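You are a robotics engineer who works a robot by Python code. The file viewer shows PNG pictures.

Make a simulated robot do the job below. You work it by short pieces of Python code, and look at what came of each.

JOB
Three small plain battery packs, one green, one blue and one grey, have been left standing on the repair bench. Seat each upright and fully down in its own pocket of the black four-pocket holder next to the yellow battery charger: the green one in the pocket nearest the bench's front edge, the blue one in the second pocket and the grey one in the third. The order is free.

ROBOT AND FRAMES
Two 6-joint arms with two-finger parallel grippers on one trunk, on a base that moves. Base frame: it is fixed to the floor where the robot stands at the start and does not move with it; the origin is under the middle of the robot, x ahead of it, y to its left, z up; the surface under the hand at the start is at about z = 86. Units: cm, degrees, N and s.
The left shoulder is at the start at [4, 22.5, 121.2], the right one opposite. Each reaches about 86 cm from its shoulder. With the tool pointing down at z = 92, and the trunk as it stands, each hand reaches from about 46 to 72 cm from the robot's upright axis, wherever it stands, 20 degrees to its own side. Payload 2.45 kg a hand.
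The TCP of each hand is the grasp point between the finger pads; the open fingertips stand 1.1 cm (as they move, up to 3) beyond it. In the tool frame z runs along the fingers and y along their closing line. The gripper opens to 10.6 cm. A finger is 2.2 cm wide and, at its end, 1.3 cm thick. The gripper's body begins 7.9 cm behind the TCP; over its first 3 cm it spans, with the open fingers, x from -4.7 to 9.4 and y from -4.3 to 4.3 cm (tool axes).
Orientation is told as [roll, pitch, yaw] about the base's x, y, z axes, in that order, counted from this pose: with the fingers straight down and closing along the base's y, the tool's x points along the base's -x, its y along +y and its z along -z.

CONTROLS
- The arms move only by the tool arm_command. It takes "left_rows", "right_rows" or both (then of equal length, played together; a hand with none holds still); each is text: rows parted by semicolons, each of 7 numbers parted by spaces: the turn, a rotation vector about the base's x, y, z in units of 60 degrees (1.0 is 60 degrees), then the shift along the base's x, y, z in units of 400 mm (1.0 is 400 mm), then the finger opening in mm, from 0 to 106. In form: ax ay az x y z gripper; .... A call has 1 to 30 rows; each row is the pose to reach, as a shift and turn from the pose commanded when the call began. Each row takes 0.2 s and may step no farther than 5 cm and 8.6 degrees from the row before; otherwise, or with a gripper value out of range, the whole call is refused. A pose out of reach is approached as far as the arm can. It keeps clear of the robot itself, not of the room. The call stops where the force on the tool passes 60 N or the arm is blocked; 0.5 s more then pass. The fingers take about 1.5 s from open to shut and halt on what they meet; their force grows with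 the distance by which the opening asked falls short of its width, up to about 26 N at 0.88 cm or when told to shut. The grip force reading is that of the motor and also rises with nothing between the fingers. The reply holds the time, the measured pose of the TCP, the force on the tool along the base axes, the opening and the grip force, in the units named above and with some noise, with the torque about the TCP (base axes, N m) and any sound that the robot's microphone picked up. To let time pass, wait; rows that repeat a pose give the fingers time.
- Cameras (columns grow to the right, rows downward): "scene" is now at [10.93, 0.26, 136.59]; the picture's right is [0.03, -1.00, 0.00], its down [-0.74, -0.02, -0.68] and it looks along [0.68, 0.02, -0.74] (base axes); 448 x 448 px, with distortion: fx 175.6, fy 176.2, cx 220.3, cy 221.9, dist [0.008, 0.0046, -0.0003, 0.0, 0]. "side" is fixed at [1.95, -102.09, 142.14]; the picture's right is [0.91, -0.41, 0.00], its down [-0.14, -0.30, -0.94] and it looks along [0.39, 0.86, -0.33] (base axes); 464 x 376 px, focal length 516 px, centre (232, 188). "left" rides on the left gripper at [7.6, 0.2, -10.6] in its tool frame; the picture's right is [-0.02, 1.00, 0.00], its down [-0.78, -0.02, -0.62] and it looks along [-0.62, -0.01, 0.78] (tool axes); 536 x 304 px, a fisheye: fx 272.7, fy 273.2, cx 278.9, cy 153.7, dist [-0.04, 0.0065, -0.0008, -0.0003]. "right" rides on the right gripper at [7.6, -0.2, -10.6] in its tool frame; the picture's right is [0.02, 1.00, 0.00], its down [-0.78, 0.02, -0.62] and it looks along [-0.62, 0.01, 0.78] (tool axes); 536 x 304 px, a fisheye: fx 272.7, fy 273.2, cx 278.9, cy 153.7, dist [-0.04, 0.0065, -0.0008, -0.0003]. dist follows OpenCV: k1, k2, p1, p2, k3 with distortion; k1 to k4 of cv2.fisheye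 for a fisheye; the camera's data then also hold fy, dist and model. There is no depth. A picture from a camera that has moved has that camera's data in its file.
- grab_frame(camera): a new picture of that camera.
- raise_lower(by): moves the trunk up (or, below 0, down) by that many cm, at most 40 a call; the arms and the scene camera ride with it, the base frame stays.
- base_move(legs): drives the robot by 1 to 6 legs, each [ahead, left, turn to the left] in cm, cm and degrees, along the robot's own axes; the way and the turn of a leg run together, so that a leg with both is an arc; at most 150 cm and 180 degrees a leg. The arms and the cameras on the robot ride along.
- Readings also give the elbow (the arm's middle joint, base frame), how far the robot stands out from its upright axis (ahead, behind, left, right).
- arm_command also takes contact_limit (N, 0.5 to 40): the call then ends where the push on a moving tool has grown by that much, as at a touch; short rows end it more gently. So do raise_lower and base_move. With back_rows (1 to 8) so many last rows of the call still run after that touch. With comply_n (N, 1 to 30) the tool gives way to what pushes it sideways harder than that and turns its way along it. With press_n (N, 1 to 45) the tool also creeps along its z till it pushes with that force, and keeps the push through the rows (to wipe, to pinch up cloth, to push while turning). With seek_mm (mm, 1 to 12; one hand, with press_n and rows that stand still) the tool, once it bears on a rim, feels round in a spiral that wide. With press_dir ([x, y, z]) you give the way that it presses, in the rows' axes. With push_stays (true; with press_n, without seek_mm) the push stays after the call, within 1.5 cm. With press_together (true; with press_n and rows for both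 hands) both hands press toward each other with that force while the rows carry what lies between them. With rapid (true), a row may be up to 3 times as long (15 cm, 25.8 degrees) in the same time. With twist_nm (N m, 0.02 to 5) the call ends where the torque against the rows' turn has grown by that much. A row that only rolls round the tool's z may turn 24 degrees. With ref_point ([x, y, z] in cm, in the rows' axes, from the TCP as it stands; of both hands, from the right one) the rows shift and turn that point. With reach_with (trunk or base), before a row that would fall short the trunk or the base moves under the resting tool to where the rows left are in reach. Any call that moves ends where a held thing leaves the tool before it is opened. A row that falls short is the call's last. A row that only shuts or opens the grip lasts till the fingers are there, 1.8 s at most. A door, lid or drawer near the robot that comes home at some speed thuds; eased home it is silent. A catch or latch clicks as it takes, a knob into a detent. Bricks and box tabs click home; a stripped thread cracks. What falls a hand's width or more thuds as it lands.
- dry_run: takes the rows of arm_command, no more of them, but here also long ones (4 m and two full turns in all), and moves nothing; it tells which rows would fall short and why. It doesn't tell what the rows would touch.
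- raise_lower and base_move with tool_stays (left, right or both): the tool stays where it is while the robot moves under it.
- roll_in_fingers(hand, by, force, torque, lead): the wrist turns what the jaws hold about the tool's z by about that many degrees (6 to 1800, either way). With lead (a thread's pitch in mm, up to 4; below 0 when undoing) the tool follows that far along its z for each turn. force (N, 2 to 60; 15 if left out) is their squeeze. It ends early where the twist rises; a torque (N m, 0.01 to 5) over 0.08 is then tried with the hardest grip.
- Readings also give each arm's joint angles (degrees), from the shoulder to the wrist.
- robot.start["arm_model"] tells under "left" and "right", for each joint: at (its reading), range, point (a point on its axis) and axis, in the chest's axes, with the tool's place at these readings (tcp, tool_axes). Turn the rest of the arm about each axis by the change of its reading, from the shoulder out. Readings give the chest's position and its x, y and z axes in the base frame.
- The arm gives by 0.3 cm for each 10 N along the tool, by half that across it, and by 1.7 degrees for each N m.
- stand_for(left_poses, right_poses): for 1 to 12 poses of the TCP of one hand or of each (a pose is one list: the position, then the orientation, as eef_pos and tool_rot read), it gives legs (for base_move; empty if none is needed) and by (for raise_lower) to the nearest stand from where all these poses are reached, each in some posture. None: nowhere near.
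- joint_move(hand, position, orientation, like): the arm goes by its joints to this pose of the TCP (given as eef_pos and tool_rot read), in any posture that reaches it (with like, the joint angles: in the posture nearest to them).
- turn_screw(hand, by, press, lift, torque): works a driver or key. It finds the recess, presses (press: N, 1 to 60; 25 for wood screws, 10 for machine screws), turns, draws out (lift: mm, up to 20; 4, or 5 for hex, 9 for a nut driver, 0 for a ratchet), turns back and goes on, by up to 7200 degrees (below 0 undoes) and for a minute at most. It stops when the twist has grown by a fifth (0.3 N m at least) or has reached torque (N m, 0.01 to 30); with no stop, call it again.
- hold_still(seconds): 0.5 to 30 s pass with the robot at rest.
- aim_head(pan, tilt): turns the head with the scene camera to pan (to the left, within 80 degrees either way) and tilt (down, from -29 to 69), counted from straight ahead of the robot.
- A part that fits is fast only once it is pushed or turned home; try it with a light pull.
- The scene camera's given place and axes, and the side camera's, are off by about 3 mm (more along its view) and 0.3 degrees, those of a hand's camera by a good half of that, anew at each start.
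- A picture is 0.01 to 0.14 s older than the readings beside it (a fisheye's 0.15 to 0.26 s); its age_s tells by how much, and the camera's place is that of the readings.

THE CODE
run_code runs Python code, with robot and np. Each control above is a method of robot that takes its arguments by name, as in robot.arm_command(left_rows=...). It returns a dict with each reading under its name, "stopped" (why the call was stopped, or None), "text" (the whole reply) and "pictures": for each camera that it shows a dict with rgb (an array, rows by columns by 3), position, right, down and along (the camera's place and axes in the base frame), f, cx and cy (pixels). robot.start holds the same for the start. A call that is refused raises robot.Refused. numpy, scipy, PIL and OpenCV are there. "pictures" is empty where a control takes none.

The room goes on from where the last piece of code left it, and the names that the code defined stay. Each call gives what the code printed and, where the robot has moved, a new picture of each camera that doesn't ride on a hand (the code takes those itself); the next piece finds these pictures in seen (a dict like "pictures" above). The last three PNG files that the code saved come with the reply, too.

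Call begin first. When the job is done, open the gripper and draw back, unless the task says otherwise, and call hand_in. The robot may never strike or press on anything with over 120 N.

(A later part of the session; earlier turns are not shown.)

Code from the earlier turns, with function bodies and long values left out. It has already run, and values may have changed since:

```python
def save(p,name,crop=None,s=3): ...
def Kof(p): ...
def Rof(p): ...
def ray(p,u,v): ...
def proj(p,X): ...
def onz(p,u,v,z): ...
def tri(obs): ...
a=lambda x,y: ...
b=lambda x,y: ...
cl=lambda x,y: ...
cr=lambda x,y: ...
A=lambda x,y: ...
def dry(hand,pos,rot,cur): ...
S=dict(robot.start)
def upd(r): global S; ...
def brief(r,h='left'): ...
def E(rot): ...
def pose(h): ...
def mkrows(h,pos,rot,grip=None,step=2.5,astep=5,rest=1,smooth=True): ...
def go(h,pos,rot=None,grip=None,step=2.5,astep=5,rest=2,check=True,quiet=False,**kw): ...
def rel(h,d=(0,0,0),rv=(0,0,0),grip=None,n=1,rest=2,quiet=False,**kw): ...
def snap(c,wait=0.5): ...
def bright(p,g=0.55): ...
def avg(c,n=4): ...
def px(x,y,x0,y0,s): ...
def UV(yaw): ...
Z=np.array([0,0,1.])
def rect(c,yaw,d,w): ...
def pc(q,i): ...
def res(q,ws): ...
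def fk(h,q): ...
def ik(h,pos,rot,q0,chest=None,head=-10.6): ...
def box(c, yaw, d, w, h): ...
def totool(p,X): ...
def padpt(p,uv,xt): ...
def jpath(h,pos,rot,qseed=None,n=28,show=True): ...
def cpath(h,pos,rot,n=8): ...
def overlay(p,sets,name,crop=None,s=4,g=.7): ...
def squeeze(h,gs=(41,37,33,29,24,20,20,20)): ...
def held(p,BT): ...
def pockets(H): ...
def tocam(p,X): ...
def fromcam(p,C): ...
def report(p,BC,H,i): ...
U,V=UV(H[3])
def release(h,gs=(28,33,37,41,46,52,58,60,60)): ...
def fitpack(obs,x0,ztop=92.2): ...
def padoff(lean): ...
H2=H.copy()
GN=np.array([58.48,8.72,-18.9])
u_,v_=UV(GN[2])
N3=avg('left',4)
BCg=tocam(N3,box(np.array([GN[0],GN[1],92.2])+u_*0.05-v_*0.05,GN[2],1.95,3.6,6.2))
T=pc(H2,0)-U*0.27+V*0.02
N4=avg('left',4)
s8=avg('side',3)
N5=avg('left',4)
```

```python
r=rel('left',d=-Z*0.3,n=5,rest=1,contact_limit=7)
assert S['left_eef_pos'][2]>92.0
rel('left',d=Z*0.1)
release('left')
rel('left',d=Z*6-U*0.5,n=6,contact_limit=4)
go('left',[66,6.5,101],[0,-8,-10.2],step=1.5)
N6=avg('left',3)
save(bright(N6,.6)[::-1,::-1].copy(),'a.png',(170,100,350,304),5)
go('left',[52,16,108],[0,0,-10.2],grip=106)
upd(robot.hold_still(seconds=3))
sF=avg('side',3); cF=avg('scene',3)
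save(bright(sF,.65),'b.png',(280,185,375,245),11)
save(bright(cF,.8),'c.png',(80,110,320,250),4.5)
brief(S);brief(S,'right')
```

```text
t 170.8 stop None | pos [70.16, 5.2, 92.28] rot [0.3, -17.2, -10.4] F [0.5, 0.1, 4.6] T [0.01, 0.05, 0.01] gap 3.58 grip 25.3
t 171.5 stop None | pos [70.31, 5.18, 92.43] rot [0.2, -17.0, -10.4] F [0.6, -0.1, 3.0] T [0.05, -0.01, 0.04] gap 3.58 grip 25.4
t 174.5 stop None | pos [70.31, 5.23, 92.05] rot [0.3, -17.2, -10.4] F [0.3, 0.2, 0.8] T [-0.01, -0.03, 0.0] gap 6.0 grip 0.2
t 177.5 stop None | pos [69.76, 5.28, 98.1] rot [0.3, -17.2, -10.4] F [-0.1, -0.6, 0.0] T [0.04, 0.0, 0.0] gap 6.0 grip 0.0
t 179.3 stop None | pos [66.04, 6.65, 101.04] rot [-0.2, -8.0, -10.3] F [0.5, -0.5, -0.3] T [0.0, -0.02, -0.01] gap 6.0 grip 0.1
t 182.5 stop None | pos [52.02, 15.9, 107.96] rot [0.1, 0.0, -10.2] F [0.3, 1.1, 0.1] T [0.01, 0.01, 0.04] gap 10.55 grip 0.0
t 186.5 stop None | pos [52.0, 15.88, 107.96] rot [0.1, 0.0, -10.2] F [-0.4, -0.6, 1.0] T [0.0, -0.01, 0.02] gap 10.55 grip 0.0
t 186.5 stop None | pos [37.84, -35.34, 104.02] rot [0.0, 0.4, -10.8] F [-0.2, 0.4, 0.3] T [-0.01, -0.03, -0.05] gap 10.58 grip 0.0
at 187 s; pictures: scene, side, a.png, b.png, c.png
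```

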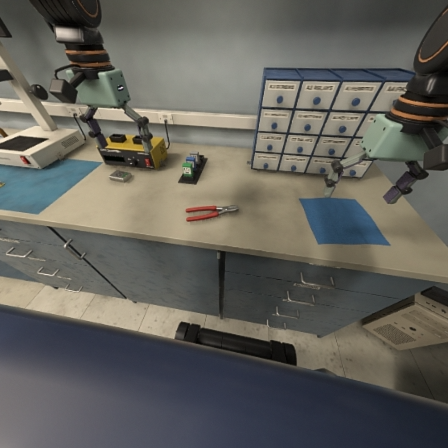

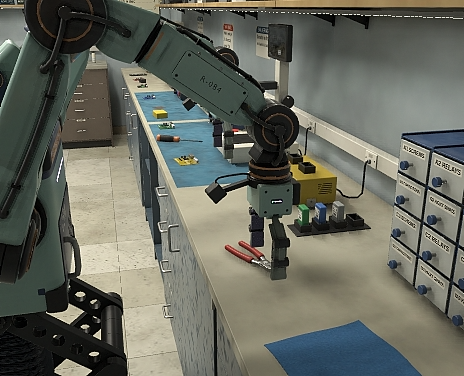

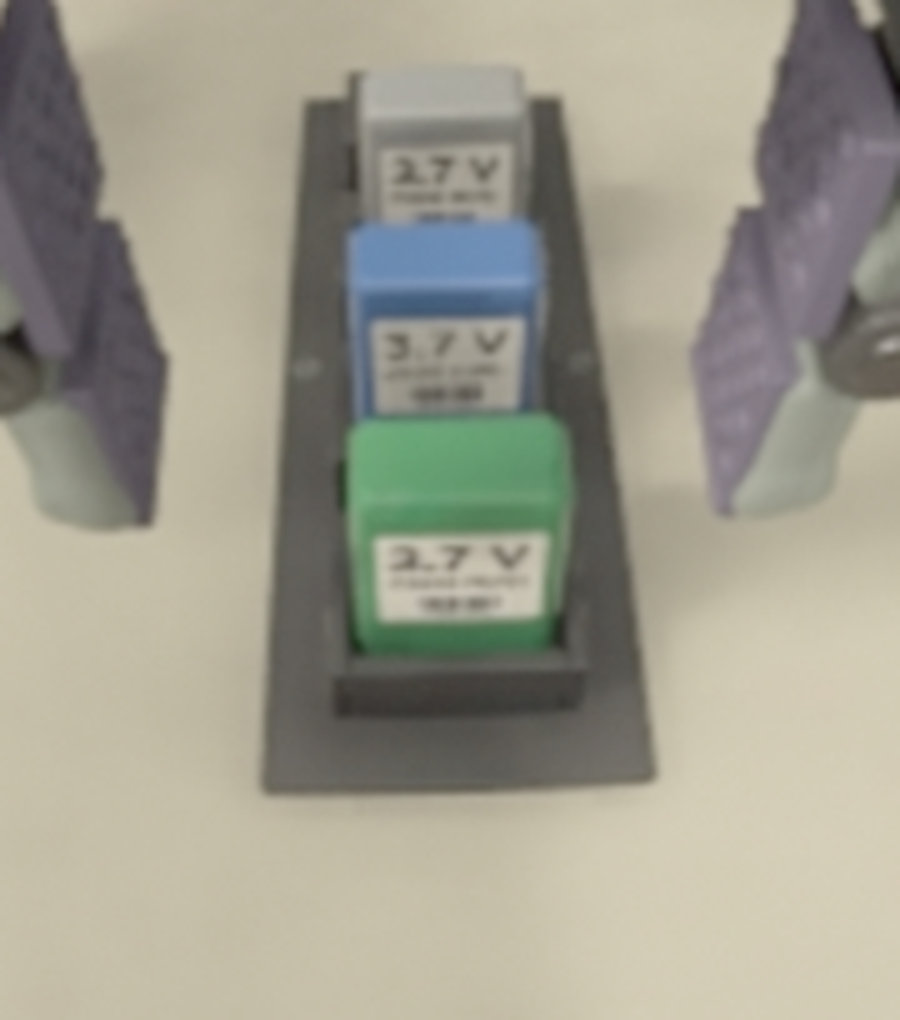

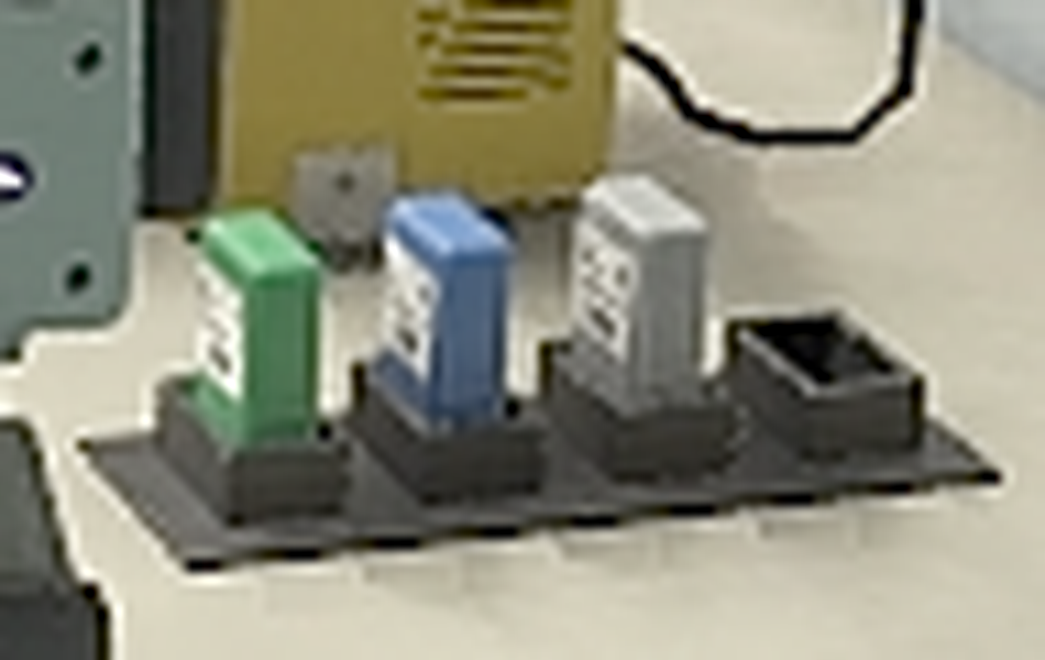

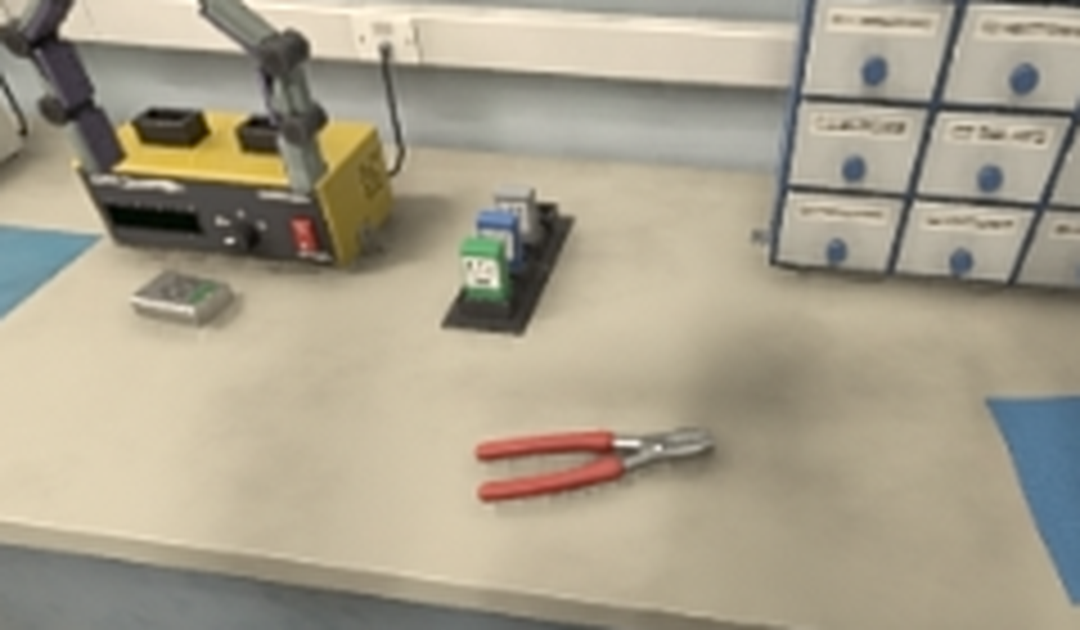

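Request:
hand_in()

```text
Handed in.
```

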